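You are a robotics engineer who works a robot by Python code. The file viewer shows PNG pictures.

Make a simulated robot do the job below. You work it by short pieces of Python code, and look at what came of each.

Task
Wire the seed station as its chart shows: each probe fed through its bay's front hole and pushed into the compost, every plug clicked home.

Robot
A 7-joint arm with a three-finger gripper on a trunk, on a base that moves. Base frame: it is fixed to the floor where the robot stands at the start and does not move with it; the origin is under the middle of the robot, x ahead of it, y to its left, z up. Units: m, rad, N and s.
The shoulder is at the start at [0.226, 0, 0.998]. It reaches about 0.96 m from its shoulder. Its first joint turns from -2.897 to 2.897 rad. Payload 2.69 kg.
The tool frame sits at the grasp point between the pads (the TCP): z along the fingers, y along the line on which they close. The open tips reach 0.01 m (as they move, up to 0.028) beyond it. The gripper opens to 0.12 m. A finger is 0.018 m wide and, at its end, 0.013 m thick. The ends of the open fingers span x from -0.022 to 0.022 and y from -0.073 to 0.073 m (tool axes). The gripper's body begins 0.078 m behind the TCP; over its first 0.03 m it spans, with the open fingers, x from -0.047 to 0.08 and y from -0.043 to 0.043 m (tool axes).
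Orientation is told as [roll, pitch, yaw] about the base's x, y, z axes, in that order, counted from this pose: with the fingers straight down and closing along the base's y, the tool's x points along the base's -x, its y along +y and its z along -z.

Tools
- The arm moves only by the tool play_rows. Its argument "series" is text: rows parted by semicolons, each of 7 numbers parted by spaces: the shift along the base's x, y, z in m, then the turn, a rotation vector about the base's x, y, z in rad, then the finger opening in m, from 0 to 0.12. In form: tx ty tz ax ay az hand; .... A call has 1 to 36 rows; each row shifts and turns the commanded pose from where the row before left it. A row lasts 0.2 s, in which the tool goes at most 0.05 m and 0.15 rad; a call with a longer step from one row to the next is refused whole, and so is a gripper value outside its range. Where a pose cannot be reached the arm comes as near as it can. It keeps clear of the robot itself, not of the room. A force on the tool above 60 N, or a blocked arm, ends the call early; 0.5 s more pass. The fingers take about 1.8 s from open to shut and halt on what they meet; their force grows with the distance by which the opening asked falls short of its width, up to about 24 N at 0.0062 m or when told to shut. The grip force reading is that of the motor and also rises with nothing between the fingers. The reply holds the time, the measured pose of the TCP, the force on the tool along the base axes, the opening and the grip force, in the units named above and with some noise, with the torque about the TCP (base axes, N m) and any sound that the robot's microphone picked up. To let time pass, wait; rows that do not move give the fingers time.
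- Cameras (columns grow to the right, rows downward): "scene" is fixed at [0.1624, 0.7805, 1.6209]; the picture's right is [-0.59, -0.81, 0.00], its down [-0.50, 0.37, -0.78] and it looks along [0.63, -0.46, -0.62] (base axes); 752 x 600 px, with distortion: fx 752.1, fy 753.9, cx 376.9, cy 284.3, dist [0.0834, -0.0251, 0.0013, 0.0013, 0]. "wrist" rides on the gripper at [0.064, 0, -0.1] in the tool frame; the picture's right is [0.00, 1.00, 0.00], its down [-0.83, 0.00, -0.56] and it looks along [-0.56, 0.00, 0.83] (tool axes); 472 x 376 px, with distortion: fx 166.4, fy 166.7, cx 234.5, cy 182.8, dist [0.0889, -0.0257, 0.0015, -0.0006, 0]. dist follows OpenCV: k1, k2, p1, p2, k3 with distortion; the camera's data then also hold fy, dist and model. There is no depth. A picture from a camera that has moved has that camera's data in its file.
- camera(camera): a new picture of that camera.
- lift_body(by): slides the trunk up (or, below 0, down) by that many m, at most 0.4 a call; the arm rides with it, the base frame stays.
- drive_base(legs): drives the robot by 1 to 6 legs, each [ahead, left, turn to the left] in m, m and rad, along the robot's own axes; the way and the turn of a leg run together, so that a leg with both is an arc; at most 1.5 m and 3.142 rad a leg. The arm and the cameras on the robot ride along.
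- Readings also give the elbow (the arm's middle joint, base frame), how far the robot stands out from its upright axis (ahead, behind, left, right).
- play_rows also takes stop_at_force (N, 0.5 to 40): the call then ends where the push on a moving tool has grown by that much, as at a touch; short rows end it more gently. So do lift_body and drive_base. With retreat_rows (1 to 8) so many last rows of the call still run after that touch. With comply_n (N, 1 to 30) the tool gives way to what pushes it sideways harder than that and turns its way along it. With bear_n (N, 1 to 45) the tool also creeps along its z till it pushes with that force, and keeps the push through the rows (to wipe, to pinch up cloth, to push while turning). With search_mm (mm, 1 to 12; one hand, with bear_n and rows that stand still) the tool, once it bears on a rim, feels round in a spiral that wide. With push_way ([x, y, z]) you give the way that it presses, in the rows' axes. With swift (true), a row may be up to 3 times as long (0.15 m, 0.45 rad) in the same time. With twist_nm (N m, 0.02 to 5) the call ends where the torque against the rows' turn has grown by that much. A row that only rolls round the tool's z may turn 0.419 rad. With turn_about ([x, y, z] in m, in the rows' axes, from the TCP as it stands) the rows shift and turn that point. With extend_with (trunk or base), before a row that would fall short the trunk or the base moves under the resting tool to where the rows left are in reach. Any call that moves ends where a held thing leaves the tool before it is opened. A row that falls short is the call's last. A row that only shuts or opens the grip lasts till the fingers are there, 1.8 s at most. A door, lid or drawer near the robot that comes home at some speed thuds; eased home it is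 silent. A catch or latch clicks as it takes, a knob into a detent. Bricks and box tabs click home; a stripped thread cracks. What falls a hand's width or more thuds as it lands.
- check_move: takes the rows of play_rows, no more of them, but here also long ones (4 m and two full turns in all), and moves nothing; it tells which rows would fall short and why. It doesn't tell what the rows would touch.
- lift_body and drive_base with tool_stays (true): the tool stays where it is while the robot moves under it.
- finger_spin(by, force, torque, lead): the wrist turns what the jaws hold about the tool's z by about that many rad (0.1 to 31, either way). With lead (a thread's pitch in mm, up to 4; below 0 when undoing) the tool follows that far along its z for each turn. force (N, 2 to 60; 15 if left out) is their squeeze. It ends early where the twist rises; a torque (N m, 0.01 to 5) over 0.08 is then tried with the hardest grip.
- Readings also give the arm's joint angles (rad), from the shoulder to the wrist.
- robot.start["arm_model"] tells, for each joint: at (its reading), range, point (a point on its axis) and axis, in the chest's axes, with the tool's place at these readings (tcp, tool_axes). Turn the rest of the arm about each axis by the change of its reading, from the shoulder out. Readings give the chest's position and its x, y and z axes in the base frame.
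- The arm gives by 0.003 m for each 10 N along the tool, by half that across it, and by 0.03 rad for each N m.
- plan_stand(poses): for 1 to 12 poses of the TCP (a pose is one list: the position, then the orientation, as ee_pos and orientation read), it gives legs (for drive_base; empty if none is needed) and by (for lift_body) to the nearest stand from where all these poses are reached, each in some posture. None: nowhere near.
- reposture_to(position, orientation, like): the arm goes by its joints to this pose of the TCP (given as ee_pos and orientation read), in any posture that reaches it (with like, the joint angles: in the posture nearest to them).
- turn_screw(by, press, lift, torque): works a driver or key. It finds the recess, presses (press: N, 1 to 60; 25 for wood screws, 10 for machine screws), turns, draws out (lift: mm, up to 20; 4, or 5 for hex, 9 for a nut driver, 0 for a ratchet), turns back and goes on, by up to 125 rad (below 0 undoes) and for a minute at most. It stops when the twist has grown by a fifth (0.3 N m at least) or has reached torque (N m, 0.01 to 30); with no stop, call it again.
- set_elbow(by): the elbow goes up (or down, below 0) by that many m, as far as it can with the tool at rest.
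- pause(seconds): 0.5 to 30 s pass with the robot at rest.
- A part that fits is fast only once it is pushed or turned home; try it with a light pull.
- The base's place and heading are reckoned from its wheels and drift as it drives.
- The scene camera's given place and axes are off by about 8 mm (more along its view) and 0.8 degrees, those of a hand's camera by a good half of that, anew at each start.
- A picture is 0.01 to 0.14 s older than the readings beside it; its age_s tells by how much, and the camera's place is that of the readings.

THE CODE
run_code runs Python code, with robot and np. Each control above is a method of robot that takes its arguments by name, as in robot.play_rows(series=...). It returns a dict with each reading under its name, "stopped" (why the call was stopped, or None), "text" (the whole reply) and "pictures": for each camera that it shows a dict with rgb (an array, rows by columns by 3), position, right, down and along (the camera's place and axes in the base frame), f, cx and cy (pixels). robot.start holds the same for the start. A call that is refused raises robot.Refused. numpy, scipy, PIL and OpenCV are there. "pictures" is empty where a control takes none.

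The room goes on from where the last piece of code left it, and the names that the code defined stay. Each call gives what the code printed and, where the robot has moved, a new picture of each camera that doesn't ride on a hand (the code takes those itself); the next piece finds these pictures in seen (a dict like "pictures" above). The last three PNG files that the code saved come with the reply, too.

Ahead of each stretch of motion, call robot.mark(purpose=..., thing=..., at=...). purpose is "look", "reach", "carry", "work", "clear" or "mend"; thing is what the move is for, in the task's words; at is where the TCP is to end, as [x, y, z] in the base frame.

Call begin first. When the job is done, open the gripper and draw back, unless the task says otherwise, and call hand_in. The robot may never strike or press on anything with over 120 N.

Request:
begin()

```text
The code runs in /workdir/runs/start0.
time_s: 0.0
ee_pos: [0.4808, 0.1907, 1.1612]
orientation: [0.003, -0.002, 0.001]
contact_force: [0.3, 0.0, -1.0]
moment: [-0.01, 0.01, 0.01]
grip_width: 0.12
grip_force: 0.1
joint angles: [0.545, 2.161, -0.84, 1.777, -0.756, 2.011, -1.485]
elbow: [0.4852, -0.1272, 1.2193]
trunk travel left (down, up): [-0.575, 0.038]
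robot x, y, heading: [0.0028, -0.0032, 0.0]
stands out: [0.561, 0.306, 0.306, 0.306]
chest position: [0.1264, -0.0005, 0.9974]
chest axes: [[1.0, 0.0, 0.0], [0.0, 1.0, 0.0], [0.0, 0.0, 1.0]]
at 0 s; pictures: scene
```

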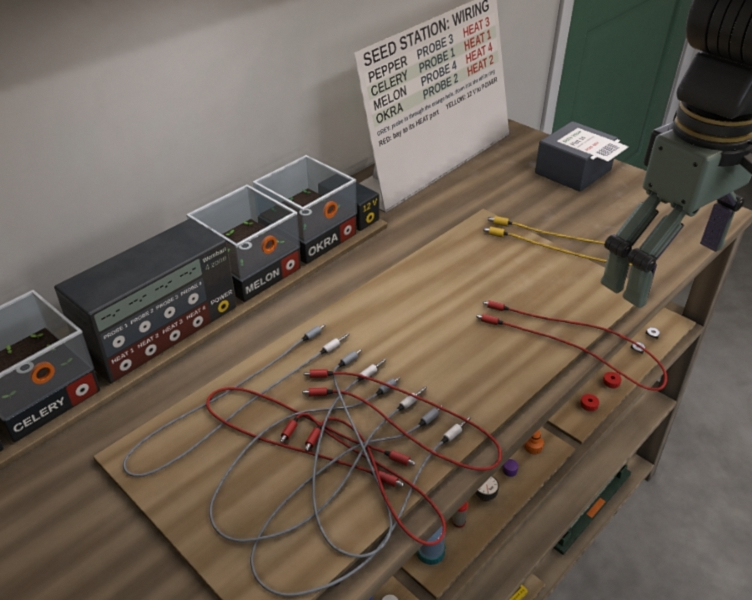

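```python
from PIL import Image
import cv2, json
print(robot.start.keys())
print(robot.start['text'])
print(robot.start['arm_model'])
s=robot.camera(camera='scene'); w=robot.camera(camera='wrist')
print(s.keys())
S=s['pictures']['scene']; W=w['pictures']['wrist']
print({k:v for k,v in S.items() if k!='rgb'}); print({k:v for k,v in W.items() if k!='rgb'})
def up(rgb,box,k,name):
    x0,y0,x1,y1=box
    im=cv2.resize(np.ascontiguousarray(rgb[y0:y1,x0:x1]),None,fx=k,fy=k,interpolation=cv2.INTER_CUBIC)
    Image.fromarray(im).save(name)
up(S['rgb'],(340,0,540,200),5,'a.png')
up(S['rgb'],(0,130,400,460),3,'b.png')
up(W['rgb'],(0,0,472,376),2,'c.png')
```

```text
dict_keys(['stopped', 'text', 'time_s', 'ee_pos', 'orientation', 'contact_force', 'moment', 'grip_width', 'grip_force', 'joint angles', 'elbow', 'trunk travel left (down, up)', 'robot x, y, heading', 'stands out', 'chest position', 'chest axes', 'pictures', 'arm_model'])
time_s: 0.0
ee_pos: [0.4808, 0.1907, 1.1612]
orientation: [0.003, -0.002, 0.001]
contact_force: [0.3, 0.0, -1.0]
moment: [-0.01, 0.01, 0.01]
grip_width: 0.12
grip_force: 0.1
joint angles: [0.545, 2.161, -0.84, 1.777, -0.756, 2.011, -1.485]
elbow: [0.4852, -0.1272, 1.2193]
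trunk travel left (down, up): [-0.575, 0.038]
robot x, y, heading: [0.0028, -0.0032, 0.0]
stands out: [0.561, 0.306, 0.306, 0.306]
chest position: [0.1264, -0.0005, 0.9974]
chest axes: [[1.0, 0.0, 0.0], [0.0, 1.0, 0.0], [0.0, 0.0, 1.0]]
{'at': [0.54489, 2.16002, -0.84003, 1.7764, -0.7559, 2.00992, -1.4844], 'range': [[-2.86234, 2.86234], [-1.15192, 2.16421], [-2.56563, 2.56563], [0.03491, 2.56563], [-2.86234, 2.86234], [-2.00713, 2.00713], [-3.00197, 3.00197]], 'point': [[0.1, 0.0, 0.1], [0.1, 0.0, 0.0], [0.1768, -0.0465, 0.06], [0.3584, -0.1259, 0.2196], [0.3745, -0.0312, 0.2923], [0.3554, 0.1891, 0.3975], [0.3554, 0.1894, 0.3275]], 'axis': [[0.0, 0.0, -1.0], [-0.5184, -0.8552, 0.0], [0.711, -0.431, 0.5557], [-0.6998, -0.3562, 0.6191], [-0.0778, 0.8996, 0.4297], [-0.9963, -0.0859, -0.0004], [0.0, 0.005, -1.0]], 'slides': [False, False, False, False, False, False, False], 'tcp': [0.3554, 0.1902, 0.1621], 'tool_axes': [[-1.0, 0.0003, 0.0], [0.0003, 1.0, 0.005], [0.0, 0.005, -1.0]]}
dict_keys(['stopped', 'text', 'taken', 'pictures'])
{'position': array([0.1624, 0.7805, 1.6209]), 'right': array([-0.5879, -0.8089,  0.    ]), 'down': array([-0.5044,  0.3666, -0.7818]), 'along': array([ 0.6324, -0.4596, -0.6236]), 'f': 752.1, 'cx': 376.9, 'cy': 284.3, 'fy': 753.9, 'dist': array([ 0.0834, -0.0251,  0.0013,  0.0013,  0.    ]), 'model': 'radial', 'age_s': 0.018}
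{'position': array([0.4184, 0.19  , 1.2602]), 'right': array([-0.0055,  1.    ,  0.0048]), 'down': array([0.8326, 0.002 , 0.5539]), 'along': array([ 0.5539,  0.007 , -0.8326]), 'f': 166.4, 'cx': 234.5, 'cy': 182.8, 'fy': 166.7, 'dist': array([ 0.0889, -0.0257,  0.0015, -0.0006,  0.    ]), 'model': 'radial', 'age_s': 0.033}
at 0 s; pictures: a.png, b.png, c.png
```

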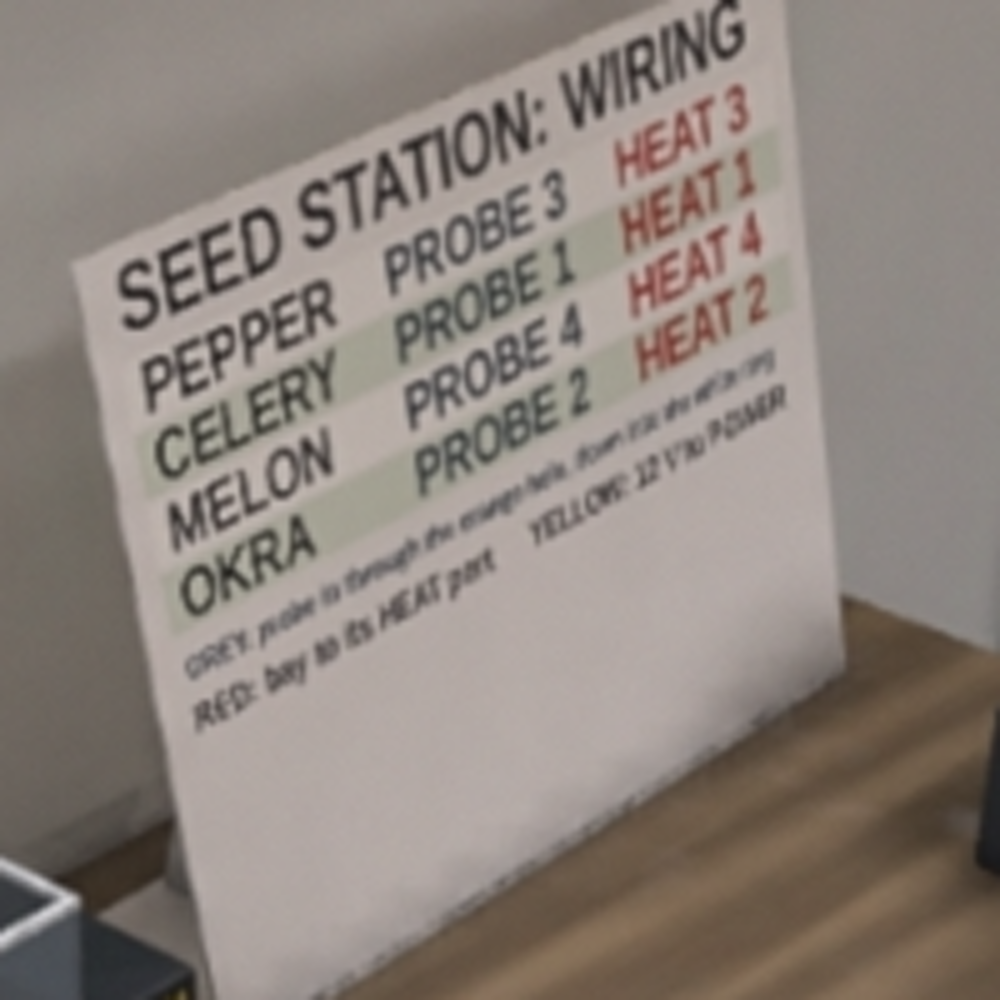

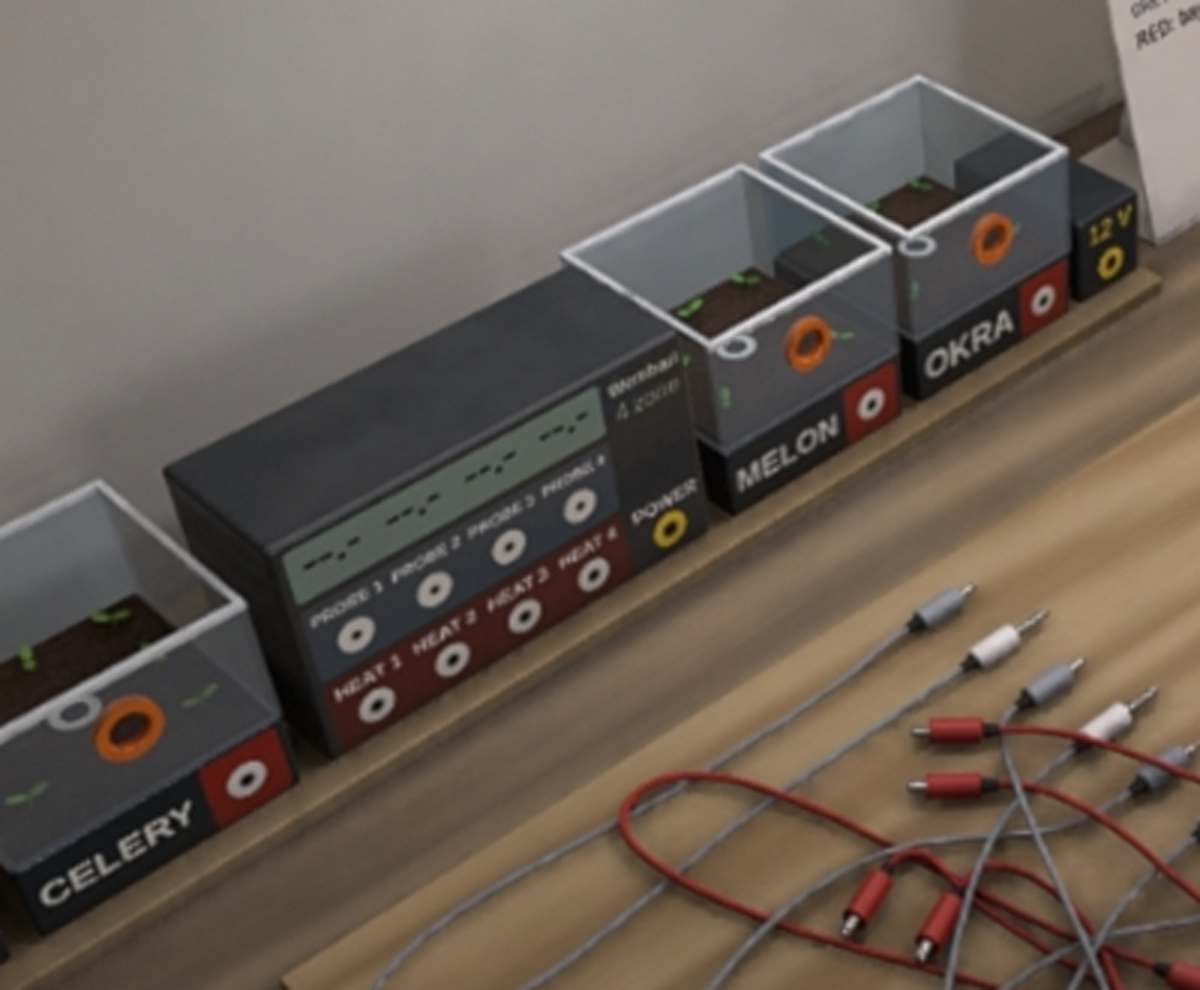

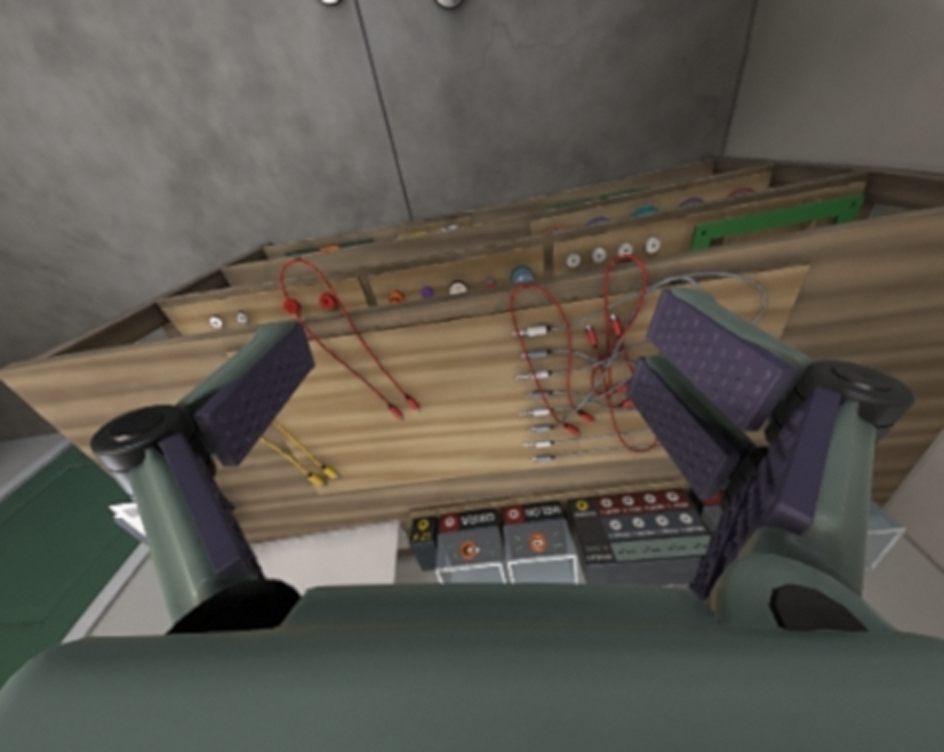

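```python
def avg(cam,n=8):
    ps=[robot.camera(camera=cam)['pictures'][cam] for i in range(n)]
    P=dict(ps[-1]); P['rgb']=np.mean([p['rgb'].astype(float) for p in ps],0).clip(0,255).astype(np.uint8)
    return P
S0=avg('scene',16); W0=avg('wrist',16)
src=np.float32([[355,52],[497,-8],[509,133],[383,210]]); dst=np.float32([[0,0],[1200,0],[1200,1000],[0,1000]])
M=cv2.getPerspectiveTransform(src,dst)
im=cv2.warpPerspective(S0['rgb'],M,(1200,700),flags=cv2.INTER_LANCZOS4)
Image.fromarray(im).save('a.png')
up(S0['rgb'],(100,300,520,600),3.4,'b.png')
up(W0['rgb'],(130,100,460,310),4,'c.png')
```

```text
at 0 s; pictures: a.png, b.png, c.png
```

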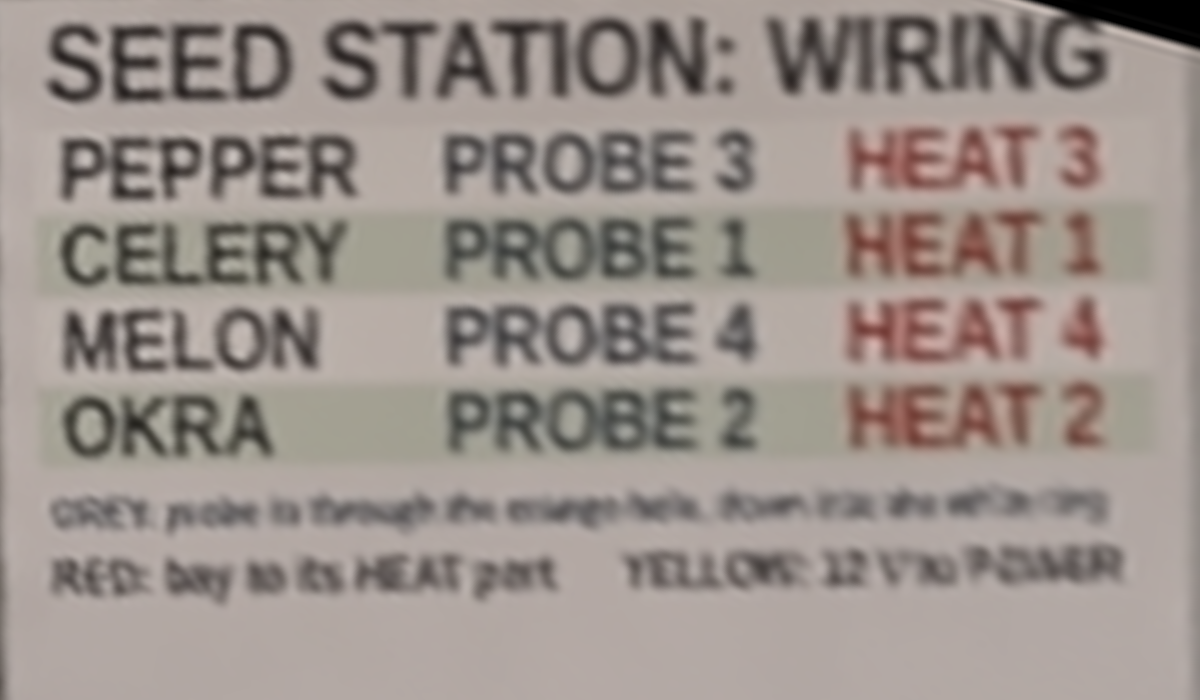

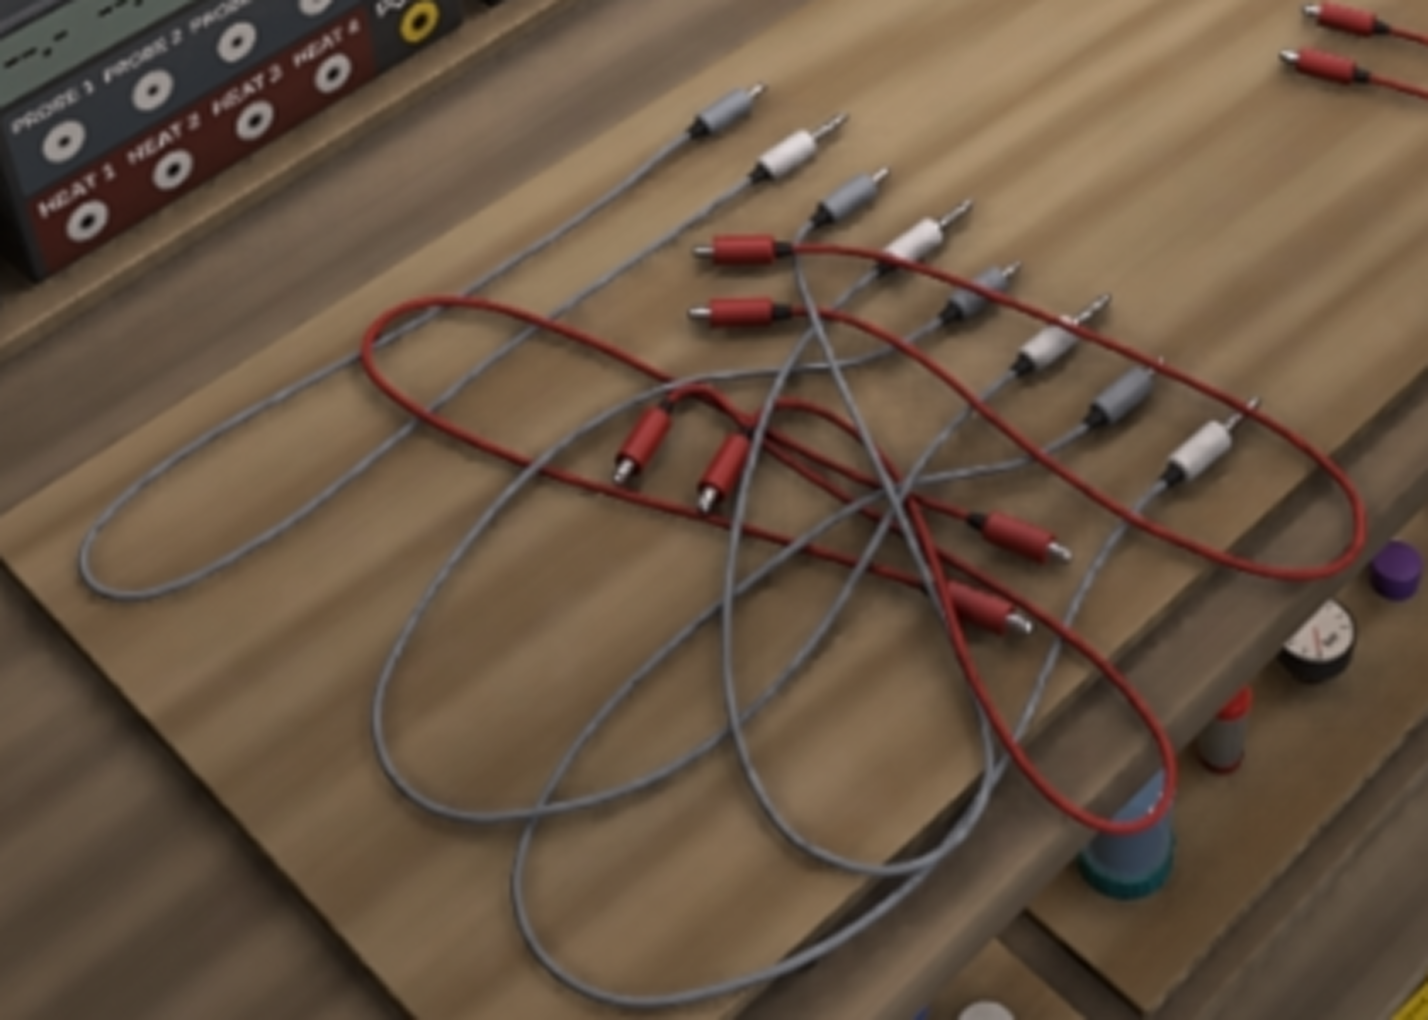

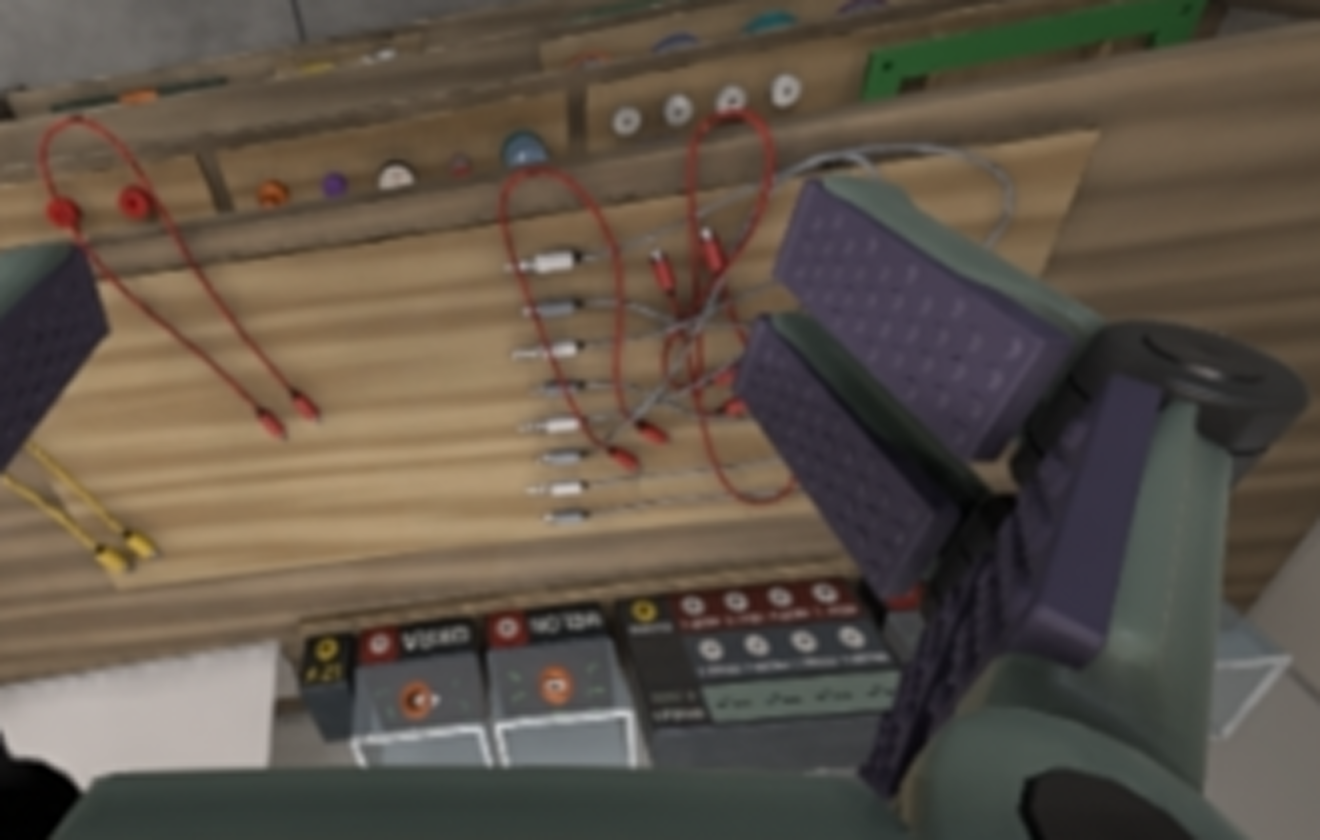

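```python
from scipy.spatial.transform import Rotation as Rot
from scipy.optimize import least_squares
np.set_printoptions(precision=4,suppress=True,linewidth=160)
def Kof(P): return np.array([[P['f'],0,P['cx']],[0,P['fy'],P['cy']],[0,0,1.]])
def Rof(P):
    R=np.array([P['right'],P['down'],P['along']]).T
    u,s,vt=np.linalg.svd(R); return u@vt
def ray(P,uv):
    n=cv2.undistortPointsIter(np.array([[uv]],float),Kof(P),np.array(P['dist'],float),None,None,(3,50,1e-9))[0,0]
    d=Rof(P)@np.array([n[0],n[1],1]); return np.array(P['position']),d/np.linalg.norm(d)
def proj(P,X):
    X=np.atleast_2d(np.array(X,float)); Xc=(X-P['position'])@Rof(P)
    return cv2.projectPoints(Xc,np.zeros(3),np.zeros(3),Kof(P),np.array(P['dist'],float))[0][:,0]
def tri(obs):
    A=np.zeros((3,3));b=np.zeros(3);rs=[ray(P,uv) for P,uv in obs]
    for o,d in rs:
        M=np.eye(3)-np.outer(d,d);A+=M;b+=M@o
    X=np.linalg.solve(A,b)
    return X,[round(float(np.linalg.norm(np.cross(X-o,d)))*1000,1) for o,d in rs]
def onz(P,uv,z):
    o,d=ray(P,uv); return o+d*(z-o[2])/d[2]
def cr(box,k,x,y): return (box[0]+(x+.5)/k-.5, box[1]+(y+.5)/k-.5)
sb=lambda x,y:cr((0,130),3,x,y); sc=lambda x,y:cr((100,300),3.4,x,y); wc=lambda x,y:cr((130,100),4,x,y)
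C={'12V':(sb(1110,263),wc(326,650)),'okraH':(sb(1043,299),wc(379,643)),'melonH':(sb(871,403),wc(508,627)),'power':(sb(670,528),wc(643,610)),
'H4':(sb(594,574),wc(693,605)),'H3':(sb(524,616),wc(736,601)),'H2':(sb(452,659),wc(780,597)),'H1':(sb(376,705),wc(825,593)),
'P4':(sb(580,506),wc(711,649)),'P3':(sb(508,546),wc(757,645)),'P2':(sb(434,590),wc(804,641)),'P1':(sb(355,635),wc(851,637)),
'okraO':(sb(992,238),wc(416,700)),'melonO':(sb(808,343),wc(555,685)),
'g1':(sc(727,111),wc(568,517)),'w1':(sc(787,154),wc(568,489)),'g2':(sc(848,197),wc(566,457)),'w2':(sc(914,243),wc(563,426)),'g3':(sc(977,291),wc(562,387)),'w3':(sc(1050,343),wc(561,350)),'g4':(sc(1122,395),wc(558,309)),'w4':(sc(1200,449),wc(556,262)),
'rA1':(sc(744,249),wc(624,459)),'rA2':(sc(741,312),wc(653,433)),'rB1':(sc(1018,535),wc(663,273)),'rB2':(sc(981,607),wc(712,252)),
'rD1':(sc(1346,19),wc(270,422)),'rD2':(sc(1325,65),wc(304,405)),'matc':(sc(-15,535),None),'matcw':(None,wc(1100,130))}
T0={}
for k,(a,b) in C.items():
    if a and b:
        X,e=tri([(S0,a),(W0,b)]);T0[k]=X;print(k,X,e)
```

```text
12V [1.1346 0.0907 0.8273] [3.8, 3.8]
okraH [1.1225 0.1498 0.8288] [5.2, 5.2]
melonH [1.0919 0.2905 0.8298] [5.2, 5.2]
power [1.0658 0.4325 0.8248] [4.6, 4.6]
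H4 [1.0546 0.4822 0.8255] [4.6, 4.6]
H3 [1.0472 0.5249 0.8246] [4.3, 4.3]
H2 [1.0389 0.5672 0.8244] [4.2, 4.2]
H1 [1.0308 0.6098 0.8239] [3.9, 3.9]
P4 [1.0547 0.4827 0.8725] [4.3, 4.3]
P3 [1.0471 0.5253 0.8721] [4.5, 4.5]
P2 [1.0385 0.5676 0.8716] [4.1, 4.1]
P1 [1.0317 0.6101 0.8703] [3.9, 3.9]
okraO [1.1133 0.1907 0.8939] [4.8, 4.8]
melonO [1.0865 0.3291 0.8927] [4.3, 4.3]
g1 [0.9374 0.3406 0.8126] [3.8, 3.8]
w1 [0.8948 0.335  0.8154] [3.1, 3.1]
g2 [0.8546 0.3283 0.8153] [3.6, 3.6]
w2 [0.8149 0.3208 0.816 ] [2.3, 2.3]
g3 [0.7744 0.3153 0.8148] [3.9, 3.9]
w3 [0.7324 0.309  0.8173] [2.4, 2.4]
g4 [0.6933 0.302  0.8168] [2.0, 2.0]
w4 [0.6518 0.2953 0.8182] [2.3, 2.3]
rA1 [0.8577 0.382  0.813 ] [2.9, 2.9]
rA2 [0.8271 0.4027 0.8119] [3.2, 3.2]
rB1 [0.6639 0.378  0.8129] [2.3, 2.3]
rB2 [0.6459 0.4098 0.8128] [1.8, 1.8]
rD1 [0.8147 0.0622 0.8142] [4.2, 4.2]
rD2 [0.7951 0.0939 0.8148] [4.2, 4.2]
at 0 s; pictures: none, as the robot has not moved
```

```python
psi=np.radians(11.0)
def frame(psi): return np.array([np.cos(psi),np.sin(psi),0]),np.array([-np.sin(psi),np.cos(psi),0])
N,L=frame(psi); Z=np.array([0,0,1.])
O=T0['H1'].copy();O[2]=0
st=lambda X:np.array([(X-O)@N,(X-O)@L,X[2]])
for k,X in T0.items(): print(k,st(X))
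def onpl(P,uv,p0,n):
    o,d=ray(P,uv); return o+d*((p0-o)@n)/(d@n)
print('front plane')
for k,p in {'mel_tl':sb(712,347),'mel_tr':sb(889,247),'mel_bl':sb(733,512),'mel_base_tl':sb(727,453),'mel_base_tr':sb(895,355),'okra_tl':sb(905,237),'okra_tr':sb(1066,150),'ctl_tl':sb(273,552),'ctl_bl':sb(337,755),'ctl_tr':sb(678,333),'cel_tr':sb(243,604),'celH':sb(246,779),'celO':sb(128,729),'melO':sb(808,343),'melH':sb(871,403)}.items():
    print(k,st(onpl(S0,p,O,N)))
zt=onpl(S0,sb(889,247),O,N)[2]
for k,p in {'mel_tbl':sb(563,255),'mel_tbr':sb(742,168),'okra_tbl':sb(764,156),'okra_tbr':sb(918,77)}.items(): print(k,st(onz(S0,p,zt)))
for z in (0.84,0.85,0.86,0.87):
    print(z,[st(onz(S0,p,z)) for p in (sb(735,346),sb(916,245),sb(75,711),sb(748,268))])
print('table edge',[st(onz(S0,p,0.80)) for p in ((335,600),(500,450),(745,215))])
print('mat',[st(onz(S0,p,0.806)) for p in ((95,458),(483,208),(220,598),(400,530))])
up(S0['rgb'],(170,140,400,310),6,'a.png')
up(S0['rgb'],(0,270,130,450),6,'b.png')
up(S0['rgb'],(450,150,752,420),4,'c.png')
```

```text
12V [ 0.0029 -0.5294  0.8273]
okraH [ 0.0023 -0.4691  0.8288]
melonH [-0.0009 -0.3251  0.8298]
power [ 0.0005 -0.1807  0.8248]
H4 [-0.001  -0.1298  0.8255]
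H3 [-0.0001 -0.0864  0.8246]
H2 [-0.0002 -0.0433  0.8244]
H1 [0.     0.     0.8239]
P4 [-0.0008 -0.1293  0.8725]
P3 [-0.0002 -0.0861  0.8721]
P2 [-0.0005 -0.0429  0.8716]
P1 [0.001  0.0001 0.8703]
okraO [ 0.001  -0.4271  0.8939]
melonO [ 0.0011 -0.2862  0.8927]
g1 [-0.1431 -0.2464  0.8126]
w1 [-0.1859 -0.2438  0.8154]
g2 [-0.2266 -0.2427  0.8153]
w2 [-0.2671 -0.2425  0.816 ]
g3 [-0.3079 -0.2402  0.8148]
w3 [-0.3503 -0.2383  0.8173]
g4 [-0.39   -0.2377  0.8168]
w4 [-0.4321 -0.2364  0.8182]
rA1 [-0.2134 -0.1906  0.813 ]
rA2 [-0.2394 -0.1644  0.8119]
rB1 [-0.4044 -0.1575  0.8129]
rB2 [-0.4159 -0.1229  0.8128]
rD1 [-0.3166 -0.4963  0.8142]
rD2 [-0.3298 -0.4615  0.8148]
front plane
mel_tl [-0.     -0.2231  0.9287]
mel_tr [-0.     -0.3482  0.9314]
mel_bl [ 0.     -0.2215  0.8173]
mel_base_tl [ 0.     -0.2231  0.8581]
mel_base_tr [ 0.     -0.3462  0.8587]
okra_tl [-0.     -0.3603  0.9323]
okra_tr [-0.     -0.4891  0.9322]
ctl_tl [-0.      0.0255  0.9447]
ctl_bl [-0.      0.025   0.8134]
ctl_tr [-0.     -0.2038  0.9476]
cel_tr [-0.      0.0452  0.9261]
celH [-0.      0.0687  0.8307]
celO [0.     0.1088 0.8939]
melO [-0.     -0.2854  0.8988]
melH [ 0.     -0.3255  0.8356]
mel_tbl [ 0.1247 -0.2201  0.9314]
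mel_tbr [ 0.1248 -0.3461  0.9314]
okra_tbl [ 0.1259 -0.3636  0.9314]
okra_tbr [ 0.1294 -0.49    0.9314]
0.84 [array([ 0.096 , -0.3044,  0.84  ]), array([ 0.098 , -0.4517,  0.84  ]), array([0.0906, 0.103 , 0.84  ]), array([ 0.1549, -0.3628,  0.84  ])]
0.85 [array([ 0.0842, -0.2962,  0.85  ]), array([ 0.0863, -0.4416,  0.85  ]), array([0.0789, 0.1059, 0.85  ]), array([ 0.1424, -0.3539,  0.85  ])]
0.86 [array([ 0.0725, -0.288 ,  0.86  ]), array([ 0.0745, -0.4316,  0.86  ]), array([0.0673, 0.1089, 0.86  ]), array([ 0.1299, -0.3449,  0.86  ])]
0.87 [array([ 0.0608, -0.2799,  0.87  ]), array([ 0.0628, -0.4215,  0.87  ]), array([0.0556, 0.1118, 0.87  ]), array([ 0.1174, -0.336 ,  0.87  ])]
table edge [array([-0.4745,  0.0329,  0.8   ]), array([-0.4875, -0.2695,  0.8   ]), array([-0.4923, -1.0629,  0.8   ])]
mat [array([-0.1005,  0.1132,  0.806 ]), array([-0.1119, -0.7348,  0.806 ]), array([-0.3797,  0.1214,  0.806 ]), array([-0.4722, -0.081 ,  0.806 ])]
at 0 s; pictures: a.png, b.png, c.png
```

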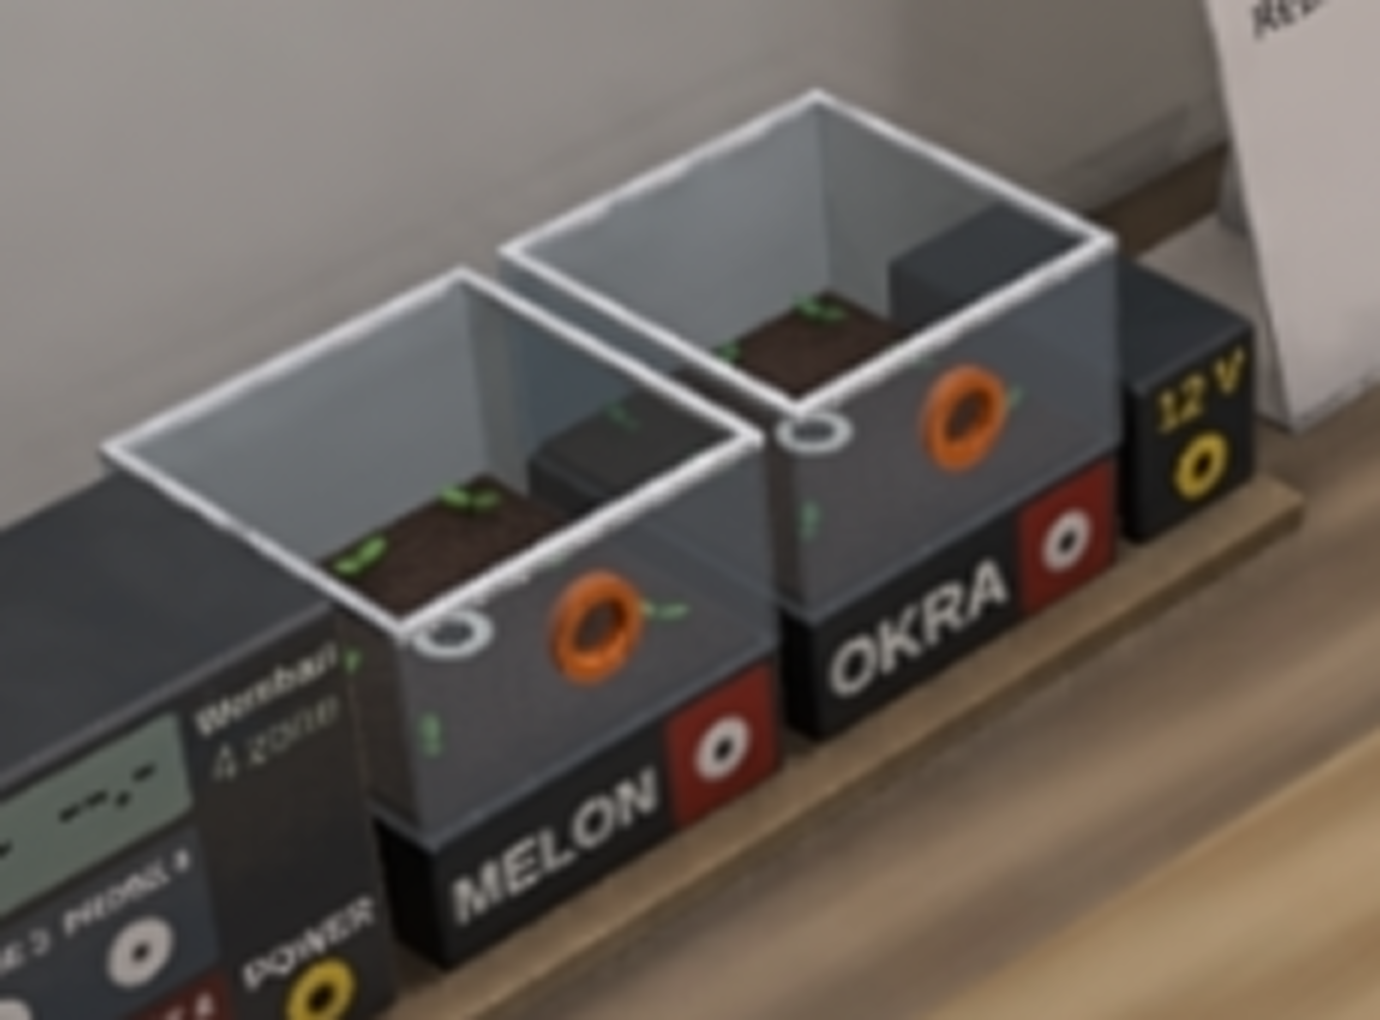

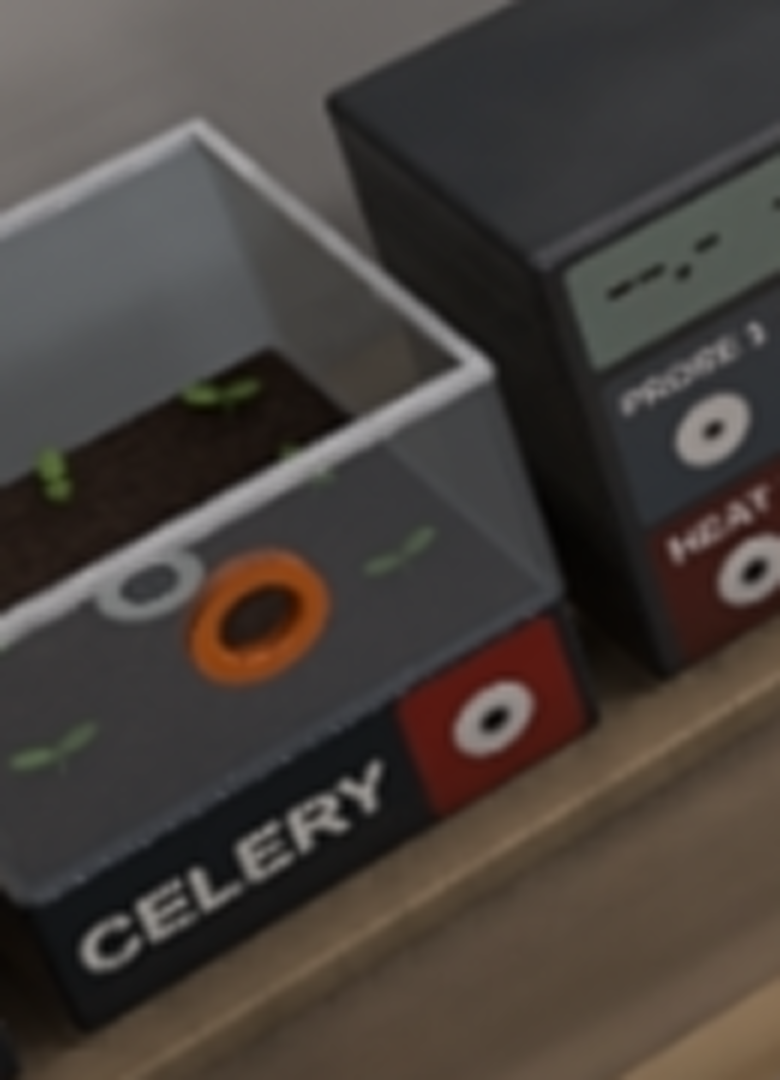

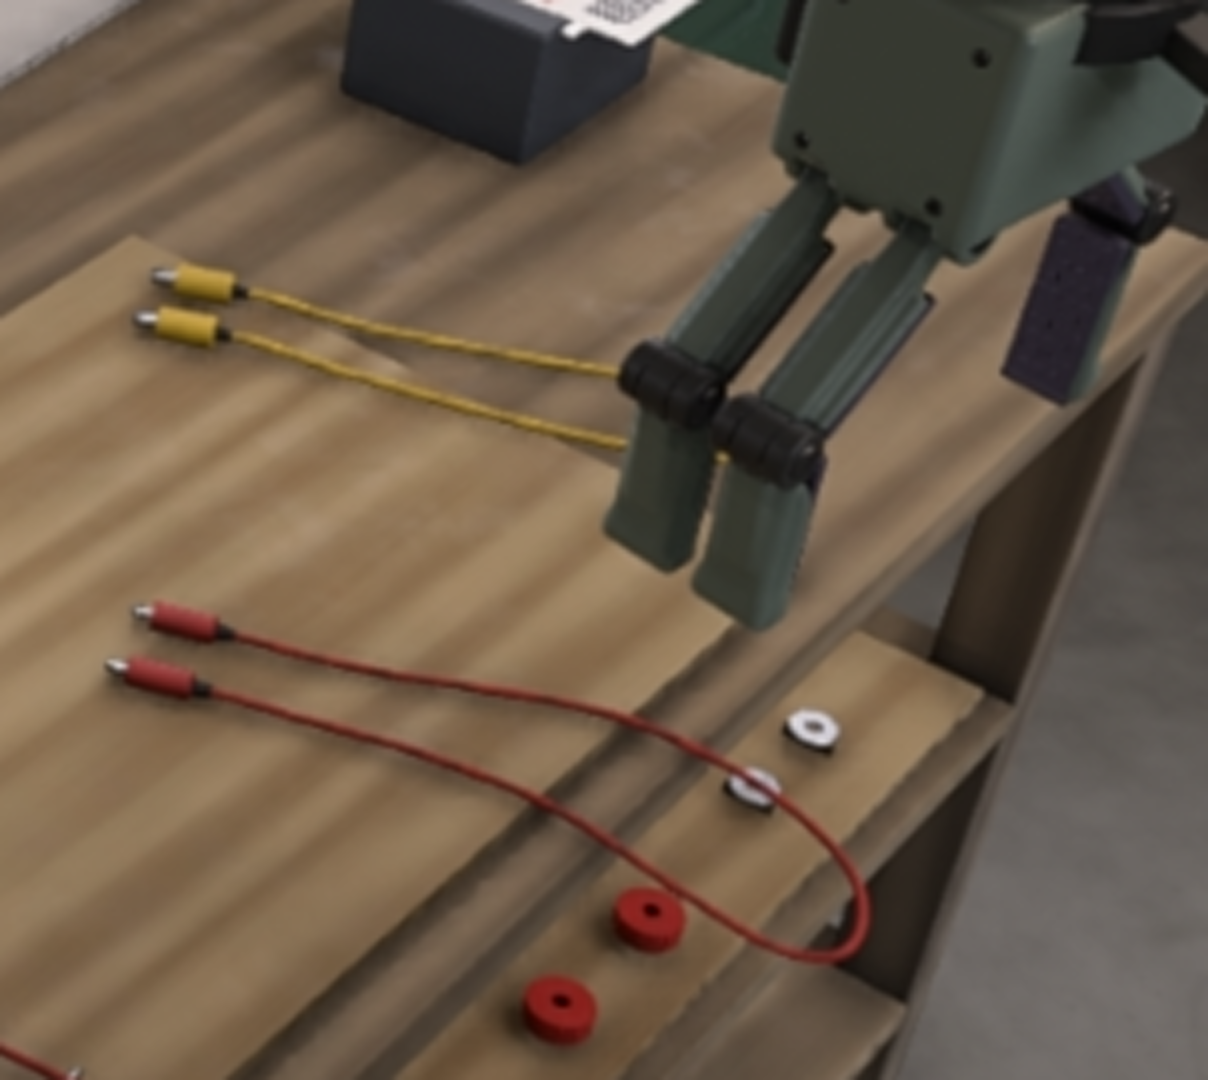

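```python
R0=np.diag([-1.,1,-1])
def Rtool(o): return Rot.from_euler('xyz',o).as_matrix()@R0
def ori(R): return Rot.from_matrix(R@R0.T).as_euler('xyz')
AM=robot.start['arm_model']
q0=np.array(AM['at']);PT=np.array(AM['point']);AX=np.array(AM['axis']);AX/=np.linalg.norm(AX,axis=1)[:,None];QR=np.array(AM['range'])
def fk(q,allp=False):
    R=np.eye(3);t=np.zeros(3);pts=[]
    for i in range(7):
        pts.append(R@PT[i]+t)
        Ri=Rot.from_rotvec(AX[i]*(q[i]-q0[i])).as_matrix()
        t=t+R@(PT[i]-Ri@PT[i]);R=R@Ri
    out=(R@np.array(AM['tcp'])+t,R@np.array(AM['tool_axes']).T)
    return out+(np.array(pts),) if allp else out
for q in ([0,0,0,0,0,0,0],[0,1.57,0,0,0,0,0],[0,1.57,0,1,0,0,0],[0,2.0,-2.4,1.2,0,0,0],[0,1.0,0,1.2,0,-2.0,0],[0,1.0,0,1.2,0,2.0,0]):
    p,R,pts=fk(q,True);print(q,p,'z',R[:,2],'x',R[:,0],'elb',pts[3])
p=np.array(robot.start['ee_pos']);R=Rtool(robot.start['orientation'])
box=(580,0,752,330);k=3.5
im=cv2.resize(np.ascontiguousarray(S0['rgb'][box[1]:box[3],box[0]:box[2]]),None,fx=k,fy=k,interpolation=cv2.INTER_CUBIC)
im=(255*(im/255.)**0.7).astype(np.uint8)
def tp(X): 
    uv=proj(S0,p+R@np.array(X))[0];return (int((uv[0]-box[0]+.5)*k),int((uv[1]-box[1]+.5)*k))
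im2=im.copy()
for z in (-0.078,-0.108):
    c=[(-.047,-.043,z),(.08,-.043,z),(.08,.043,z),(-.047,.043,z)]
    for i in range(4): cv2.line(im2,tp(c[i]),tp(c[(i+1)%4]),(255,255,0),1)
c=[(-.022,-.073,.01),(.022,-.073,.01),(.022,.073,.01),(-.022,.073,.01)]
for i in range(4): cv2.line(im2,tp(c[i]),tp(c[(i+1)%4]),(0,255,255),1)
cv2.circle(im2,tp((.064,0,-.1)),4,(255,0,0))
Image.fromarray(np.hstack([im,im2])).save('a.png')
```

```text
[0, 0, 0, 0, 0, 0, 0] [ 0.1    -0.0001 -0.9555] z [ 0.0001  0.     -1.    ] x [-1.     -0.0002 -0.0001] elb [ 0.1352  0.     -0.36  ]
[0, 1.57, 0, 0, 0, 0, 0] [ 1.0555 -0.0001 -0.0007] z [ 1.     -0.     -0.0007] x [-0.0007 -0.0002 -1.    ] elb [0.46   0.     0.0349]
[0, 1.57, 0, 1, 0, 0, 0] [ 0.8117 -0.0001  0.5167] z [0.5409 0.0001 0.8411] x [ 0.8411 -0.0002 -0.5409] elb [0.46   0.     0.0349]
[0, 2.0, -2.4, 1.2, 0, 0, 0] [ 0.8306  0.3901 -0.134 ] z [ 0.6154  0.6295 -0.4743] x [ 0.7364 -0.2446  0.6308] elb [0.4382 0.0238 0.1262]
[0, 1.0, 0, 1.2, 0, -2.0, 0] [ 0.7807 -0.0001 -0.2122] z [ 0.1988 -0.0001 -0.9801] x [-0.98   -0.0001 -0.1988] elb [ 0.422   0.     -0.1649]
[0, 1.0, 0, 1.2, 0, 2.0, 0] [ 0.5286 -0.      0.1339] z [-0.8716  0.0001  0.4902] x [ 0.4902 -0.      0.8716] elb [ 0.422   0.     -0.1649]
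at 0 s; pictures: a.png
```

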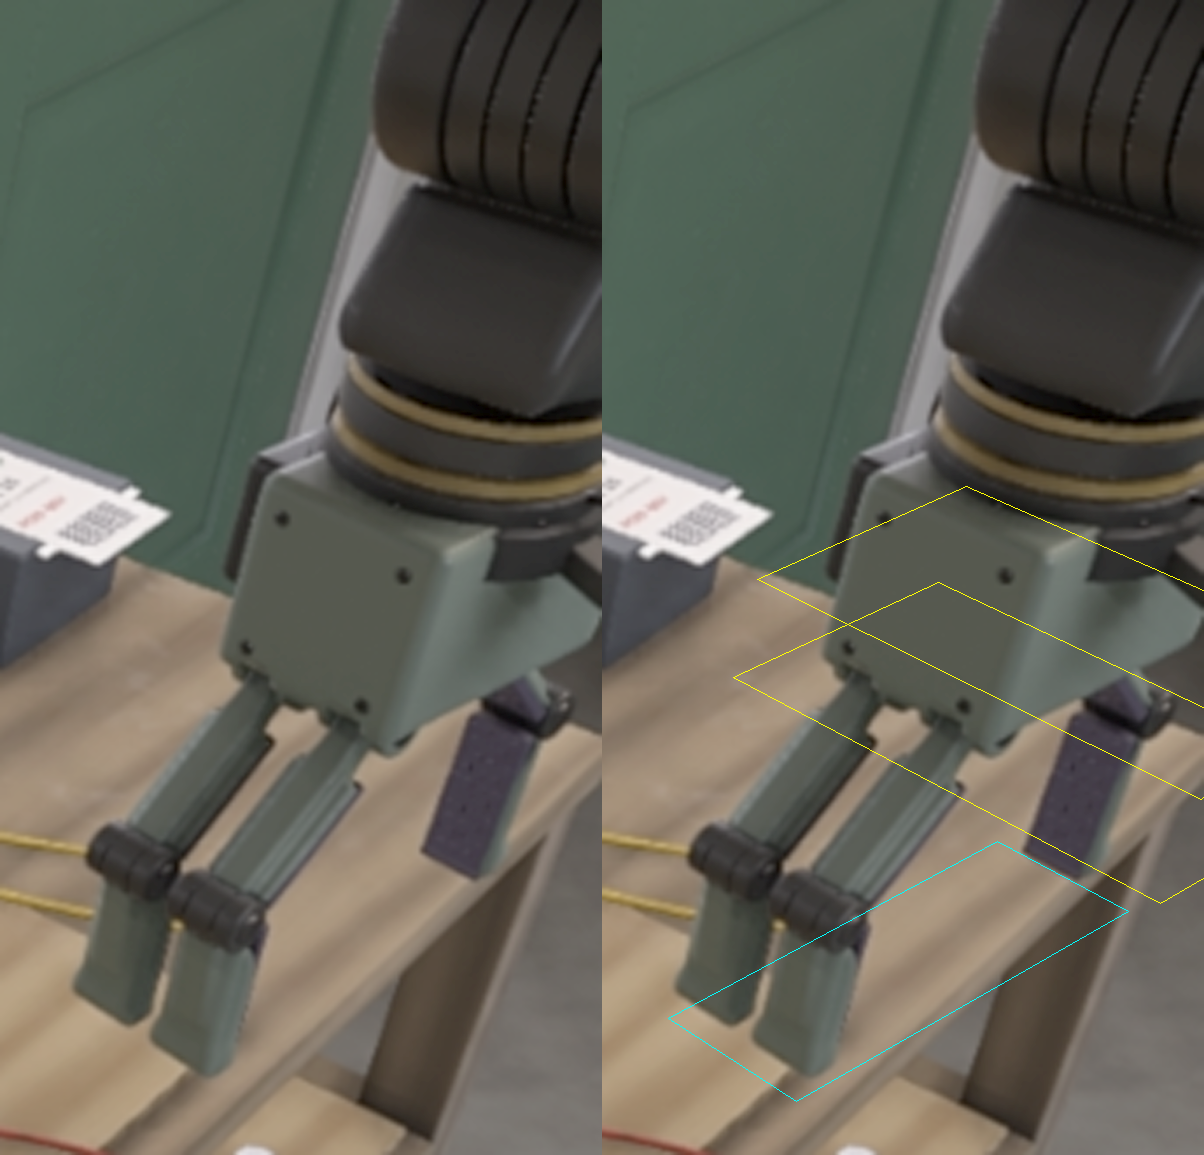

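```python
def onx(uv,ax,val):
    o,d=ray(S0,uv);o=R.T@(o-p);d=R.T@d;return o+d*(val-o[ax])/d[ax]
g=lambda x,y:cr((580,0),3.5,x+8,y+25)
print('box corner',onx(g(230,580),0,-.047),onx(g(255,460),0,-.047),'body',onx(g(222,662),1,.043),onx(g(385,755),1,.043), 'tips',onx(g(75,992),1,.073),onx(g(210,1078),1,.073))
sd=lambda x,y:cr((450,150),4,x,y)
zc=0.813
ends={'rA1':(sc(778,249),sc(712,249)),'rA2':(sc(773,312),sc(710,313)),'rB1':(sc(985,522),sc(1050,546)),'rB2':(sc(950,595),sc(1012,620)),'rC1':(sc(660,412),sc(630,462)),'rC2':(sc(737,440),sc(711,490)),
'rD1':(sd(217,628),sd(153,614)),'rD2':(sd(193,686),sd(128,671)),'y1':(sd(234,288),sd(180,278)),'y2':(sd(217,332),sd(158,321)),'g1':(sc(704,125),sc(750,98)),'w1':(sc(763,170),sc(812,139))}
for k,(a,b) in ends.items():
    A=st(onz(S0,a,zc));B=st(onz(S0,b,zc));d=B-A;print(k,(A+B)/2,round(np.degrees(np.arctan2(d[1],d[0]))),round(np.linalg.norm(d),4))
paths={'g1':[(690,137),(560,230),(420,320),(280,400),(150,480),(85,550),(95,590),(150,595),(280,530),(420,420),(560,315),(750,180)],
'g3':[(940,320),(860,360),(700,378),(600,415),(500,500),(410,620),(378,720),(410,795),(490,820),(600,800),(735,730),(830,620),(900,500),(960,420),(1015,372)],
'g2':[(810,222),(800,270),(850,400),(900,505),(960,650),(990,770),(950,850),(880,872),(790,835),(735,730),(735,550),(770,400),(820,320),(880,270)],
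'g4':[(1085,428),(1000,470),(900,490),(780,560),(640,680),(545,800),(517,890),(560,975),(660,1003),(800,960),(930,860),(1020,730),(1085,580),(1160,485)],
'rA':[(795,248),(880,258),(1060,325),(1240,405),(1340,480),(1360,540),(1310,575),(1220,560),(1100,490),(980,400),(880,330),(790,312)],
'rB':[(970,517),(860,485),(750,425),(600,345),(480,300),(400,310),(365,355),(420,415),(550,475),(720,522),(935,590)],
'rC':[(672,400),(700,388),(780,450),(900,530),(1030,605),(1130,690),(1172,770),(1150,825),(1090,820),(1000,740),(950,620),(905,480),(840,415),(780,405),(745,430)]}
for k,pp in paths.items():
    X=np.array([onz(S0,sc(*a),0.81) for a in pp]);print(k,np.linalg.norm(np.diff(X,axis=0),axis=1).sum())
print('leg foot',st(onz(S0,(650,478),0)),'shelf',[st(onz(S0,(702,326),z)) for z in (.5,.55,.6)])
def wd(u,v,z): return O+u*N+v*L+np.array([0,0,z])
def pose(u,v,z,th,yaw): return list(wd(u,v,z))+[0,-np.radians(th),psi+np.radians(yaw)]
ps=[pose(-.03,.21,.845,13,0),pose(-.03,-.53,.845,13,0),pose(-.15,-.70,.835,13,30),pose(-.41,-.14,.835,13,-160),pose(-.22,-.18,.835,13,43)]
r=robot.plan_stand(poses=ps);print(r['text'])
```

```text
box corner [-0.047  0.002 -0.086] [-0.047   0.0054 -0.1234] body [-0.0178  0.043  -0.0894] [ 0.0319  0.043  -0.0872] tips [-0.0169  0.073   0.0064] [0.0286 0.073  0.006 ]
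rA1 [-0.2103 -0.1928  0.813 ] 43 0.0291
rA2 [-0.2367 -0.1656  0.813 ] 44 0.027
rB1 [-0.4013 -0.1586  0.813 ] -162 0.0277
rB2 [-0.4141 -0.1232  0.813 ] -163 0.0261
rC1 [-0.2577 -0.0918  0.813 ] 112 0.0279
rC2 [-0.292  -0.1038  0.813 ] 114 0.027
rD1 [-0.311  -0.5024  0.813 ] 24 0.0269
rD2 [-0.3251 -0.4662  0.813 ] 23 0.0268
y1 [-0.17   -0.7144  0.813 ] 24 0.0262
y2 [-0.1848 -0.6782  0.813 ] 24 0.0281
g1 [-0.1389 -0.249   0.813 ] -94 0.0276
w1 [-0.1807 -0.2479  0.813 ] -93 0.0298
g1 0.6774147944659866
g3 0.6779999241719834
g2 0.6787932554980435
g4 0.6724291706419209
rA 0.5771805070893627
rB 0.578164811701316
rC 0.5767236309882643
leg foot [-0.4948 -1.0489  0.    ] shelf [array([-0.4851, -1.0757,  0.5   ]), array([-0.5   , -1.0129,  0.55  ]), array([-0.5149, -0.95  ,  0.6   ])]
legs: None
by: None
at 0 s; pictures: scene
```

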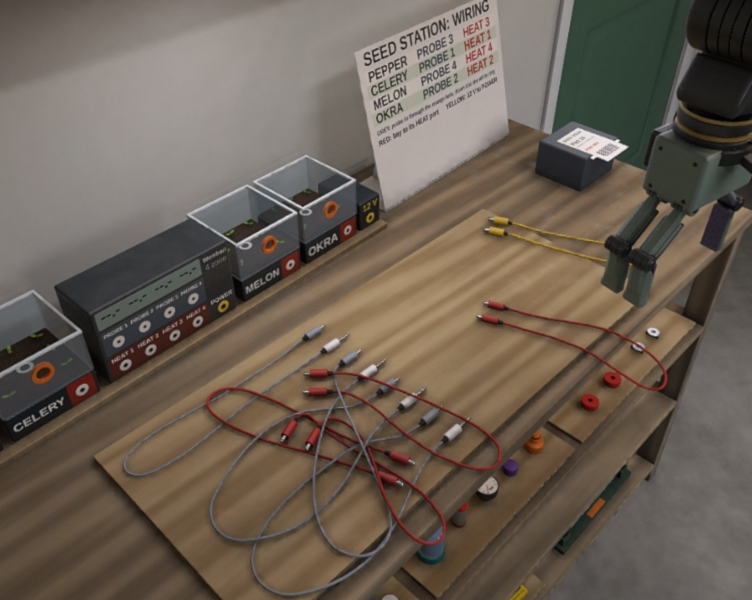

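```python
def ik(pc,Rc,qi,w=0.002):
    def f(q):
        p,R=fk(q);return np.r_[p-pc,0.2*Rot.from_matrix(R@Rc.T).as_rotvec(),w*(q-qi)]
    s=least_squares(f,np.clip(qi,QR[:,0]+1e-3,QR[:,1]-1e-3),bounds=(QR[:,0],QR[:,1]))
    return s.x,np.linalg.norm(s.fun[:6])
def test(bu,bv,poses,hz=0.9974,byaw=0,qi=None):
    Rb=Rot.from_euler('z',psi+np.radians(byaw)).as_matrix();c=wd(bu,bv,hz)+Rb@np.array([.1236,0,0])
    for nm,ps in poses.items():
        q=q0.copy() if qi is None else qi.copy()
        q[6]=np.clip(q[6]-(ps[5]-psi),-2.9,2.9)
        q,e=ik(Rb.T@(np.array(ps[:3])-c),Rb.T@Rtool(ps[3:]),q)
        print(nm,round(e*1000,1),q.round(2),'elb z',round(fk(q,True)[2][3][2]+hz,3))
PS={'pep':pose(-.03,.21,.845,13,0),'12':pose(-.03,-.53,.845,13,0),'H2':pose(-.03,-.04,.845,13,0),'y1':pose(-.18,-.72,.835,13,24),'rB':pose(-.40,-.14,.835,13,-162),'rA':pose(-.22,-.18,.835,13,43),'rC':pose(-.26,-.1,.835,13,-247),'rD':pose(-.32,-.5,.835,13,24),'w4':pose(-.43,-.2,.835,0,-93),'w4up':pose(-.43,-.2,.92,0,-93),
'melring':pose(.07,-.286,.90,0,0),'celring':pose(.07,.11,.9,0,0)}
test(-.83,-.19,PS)
```

```text
pep 0.1 [-0.14  1.74 -1.63  1.02 -1.61  1.52 -1.98] elb z 1.055
12 13.2 [ 1.21  1.66 -1.48  1.3  -1.57  1.44 -3.  ] elb z 1.031
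H2 0.0 [ 0.54  1.75 -1.55  1.61 -1.59  1.48 -2.06] elb z 1.064
y1 128.2 [ 1.58  2.16 -2.15  1.74 -1.61  0.58 -3.  ] elb z 1.183
rB 0.0 [ 1.04  1.66 -1.34  2.56 -1.11  1.7   1.24] elb z 1.037
rA 0.0 [ 1.22  1.57 -1.36  2.31 -1.51  1.51 -2.8 ] elb z 1.006
rC 0.0 [ 1.    1.55 -1.36  2.25 -1.31  1.58  2.44] elb z 0.996
rD 61.8 [ 1.93  1.55 -1.36  2.25 -1.57  1.6  -3.  ] elb z 0.997
w4 55.5 [ 1.33  1.6  -1.27  2.57 -1.11  1.76 -0.23] elb z 1.017
w4up 26.5 [ 1.21  1.51 -0.84  2.57 -0.86  2.   -0.  ] elb z 1.0
melring 0.1 [ 0.52  1.77 -1.53  0.74 -1.46  1.74 -2.91] elb z 1.07
celring 19.1 [-0.32  1.76 -1.59  0.2  -1.52  1.68 -2.62] elb z 1.065
at 0 s; pictures: none, as the robot has not moved
```

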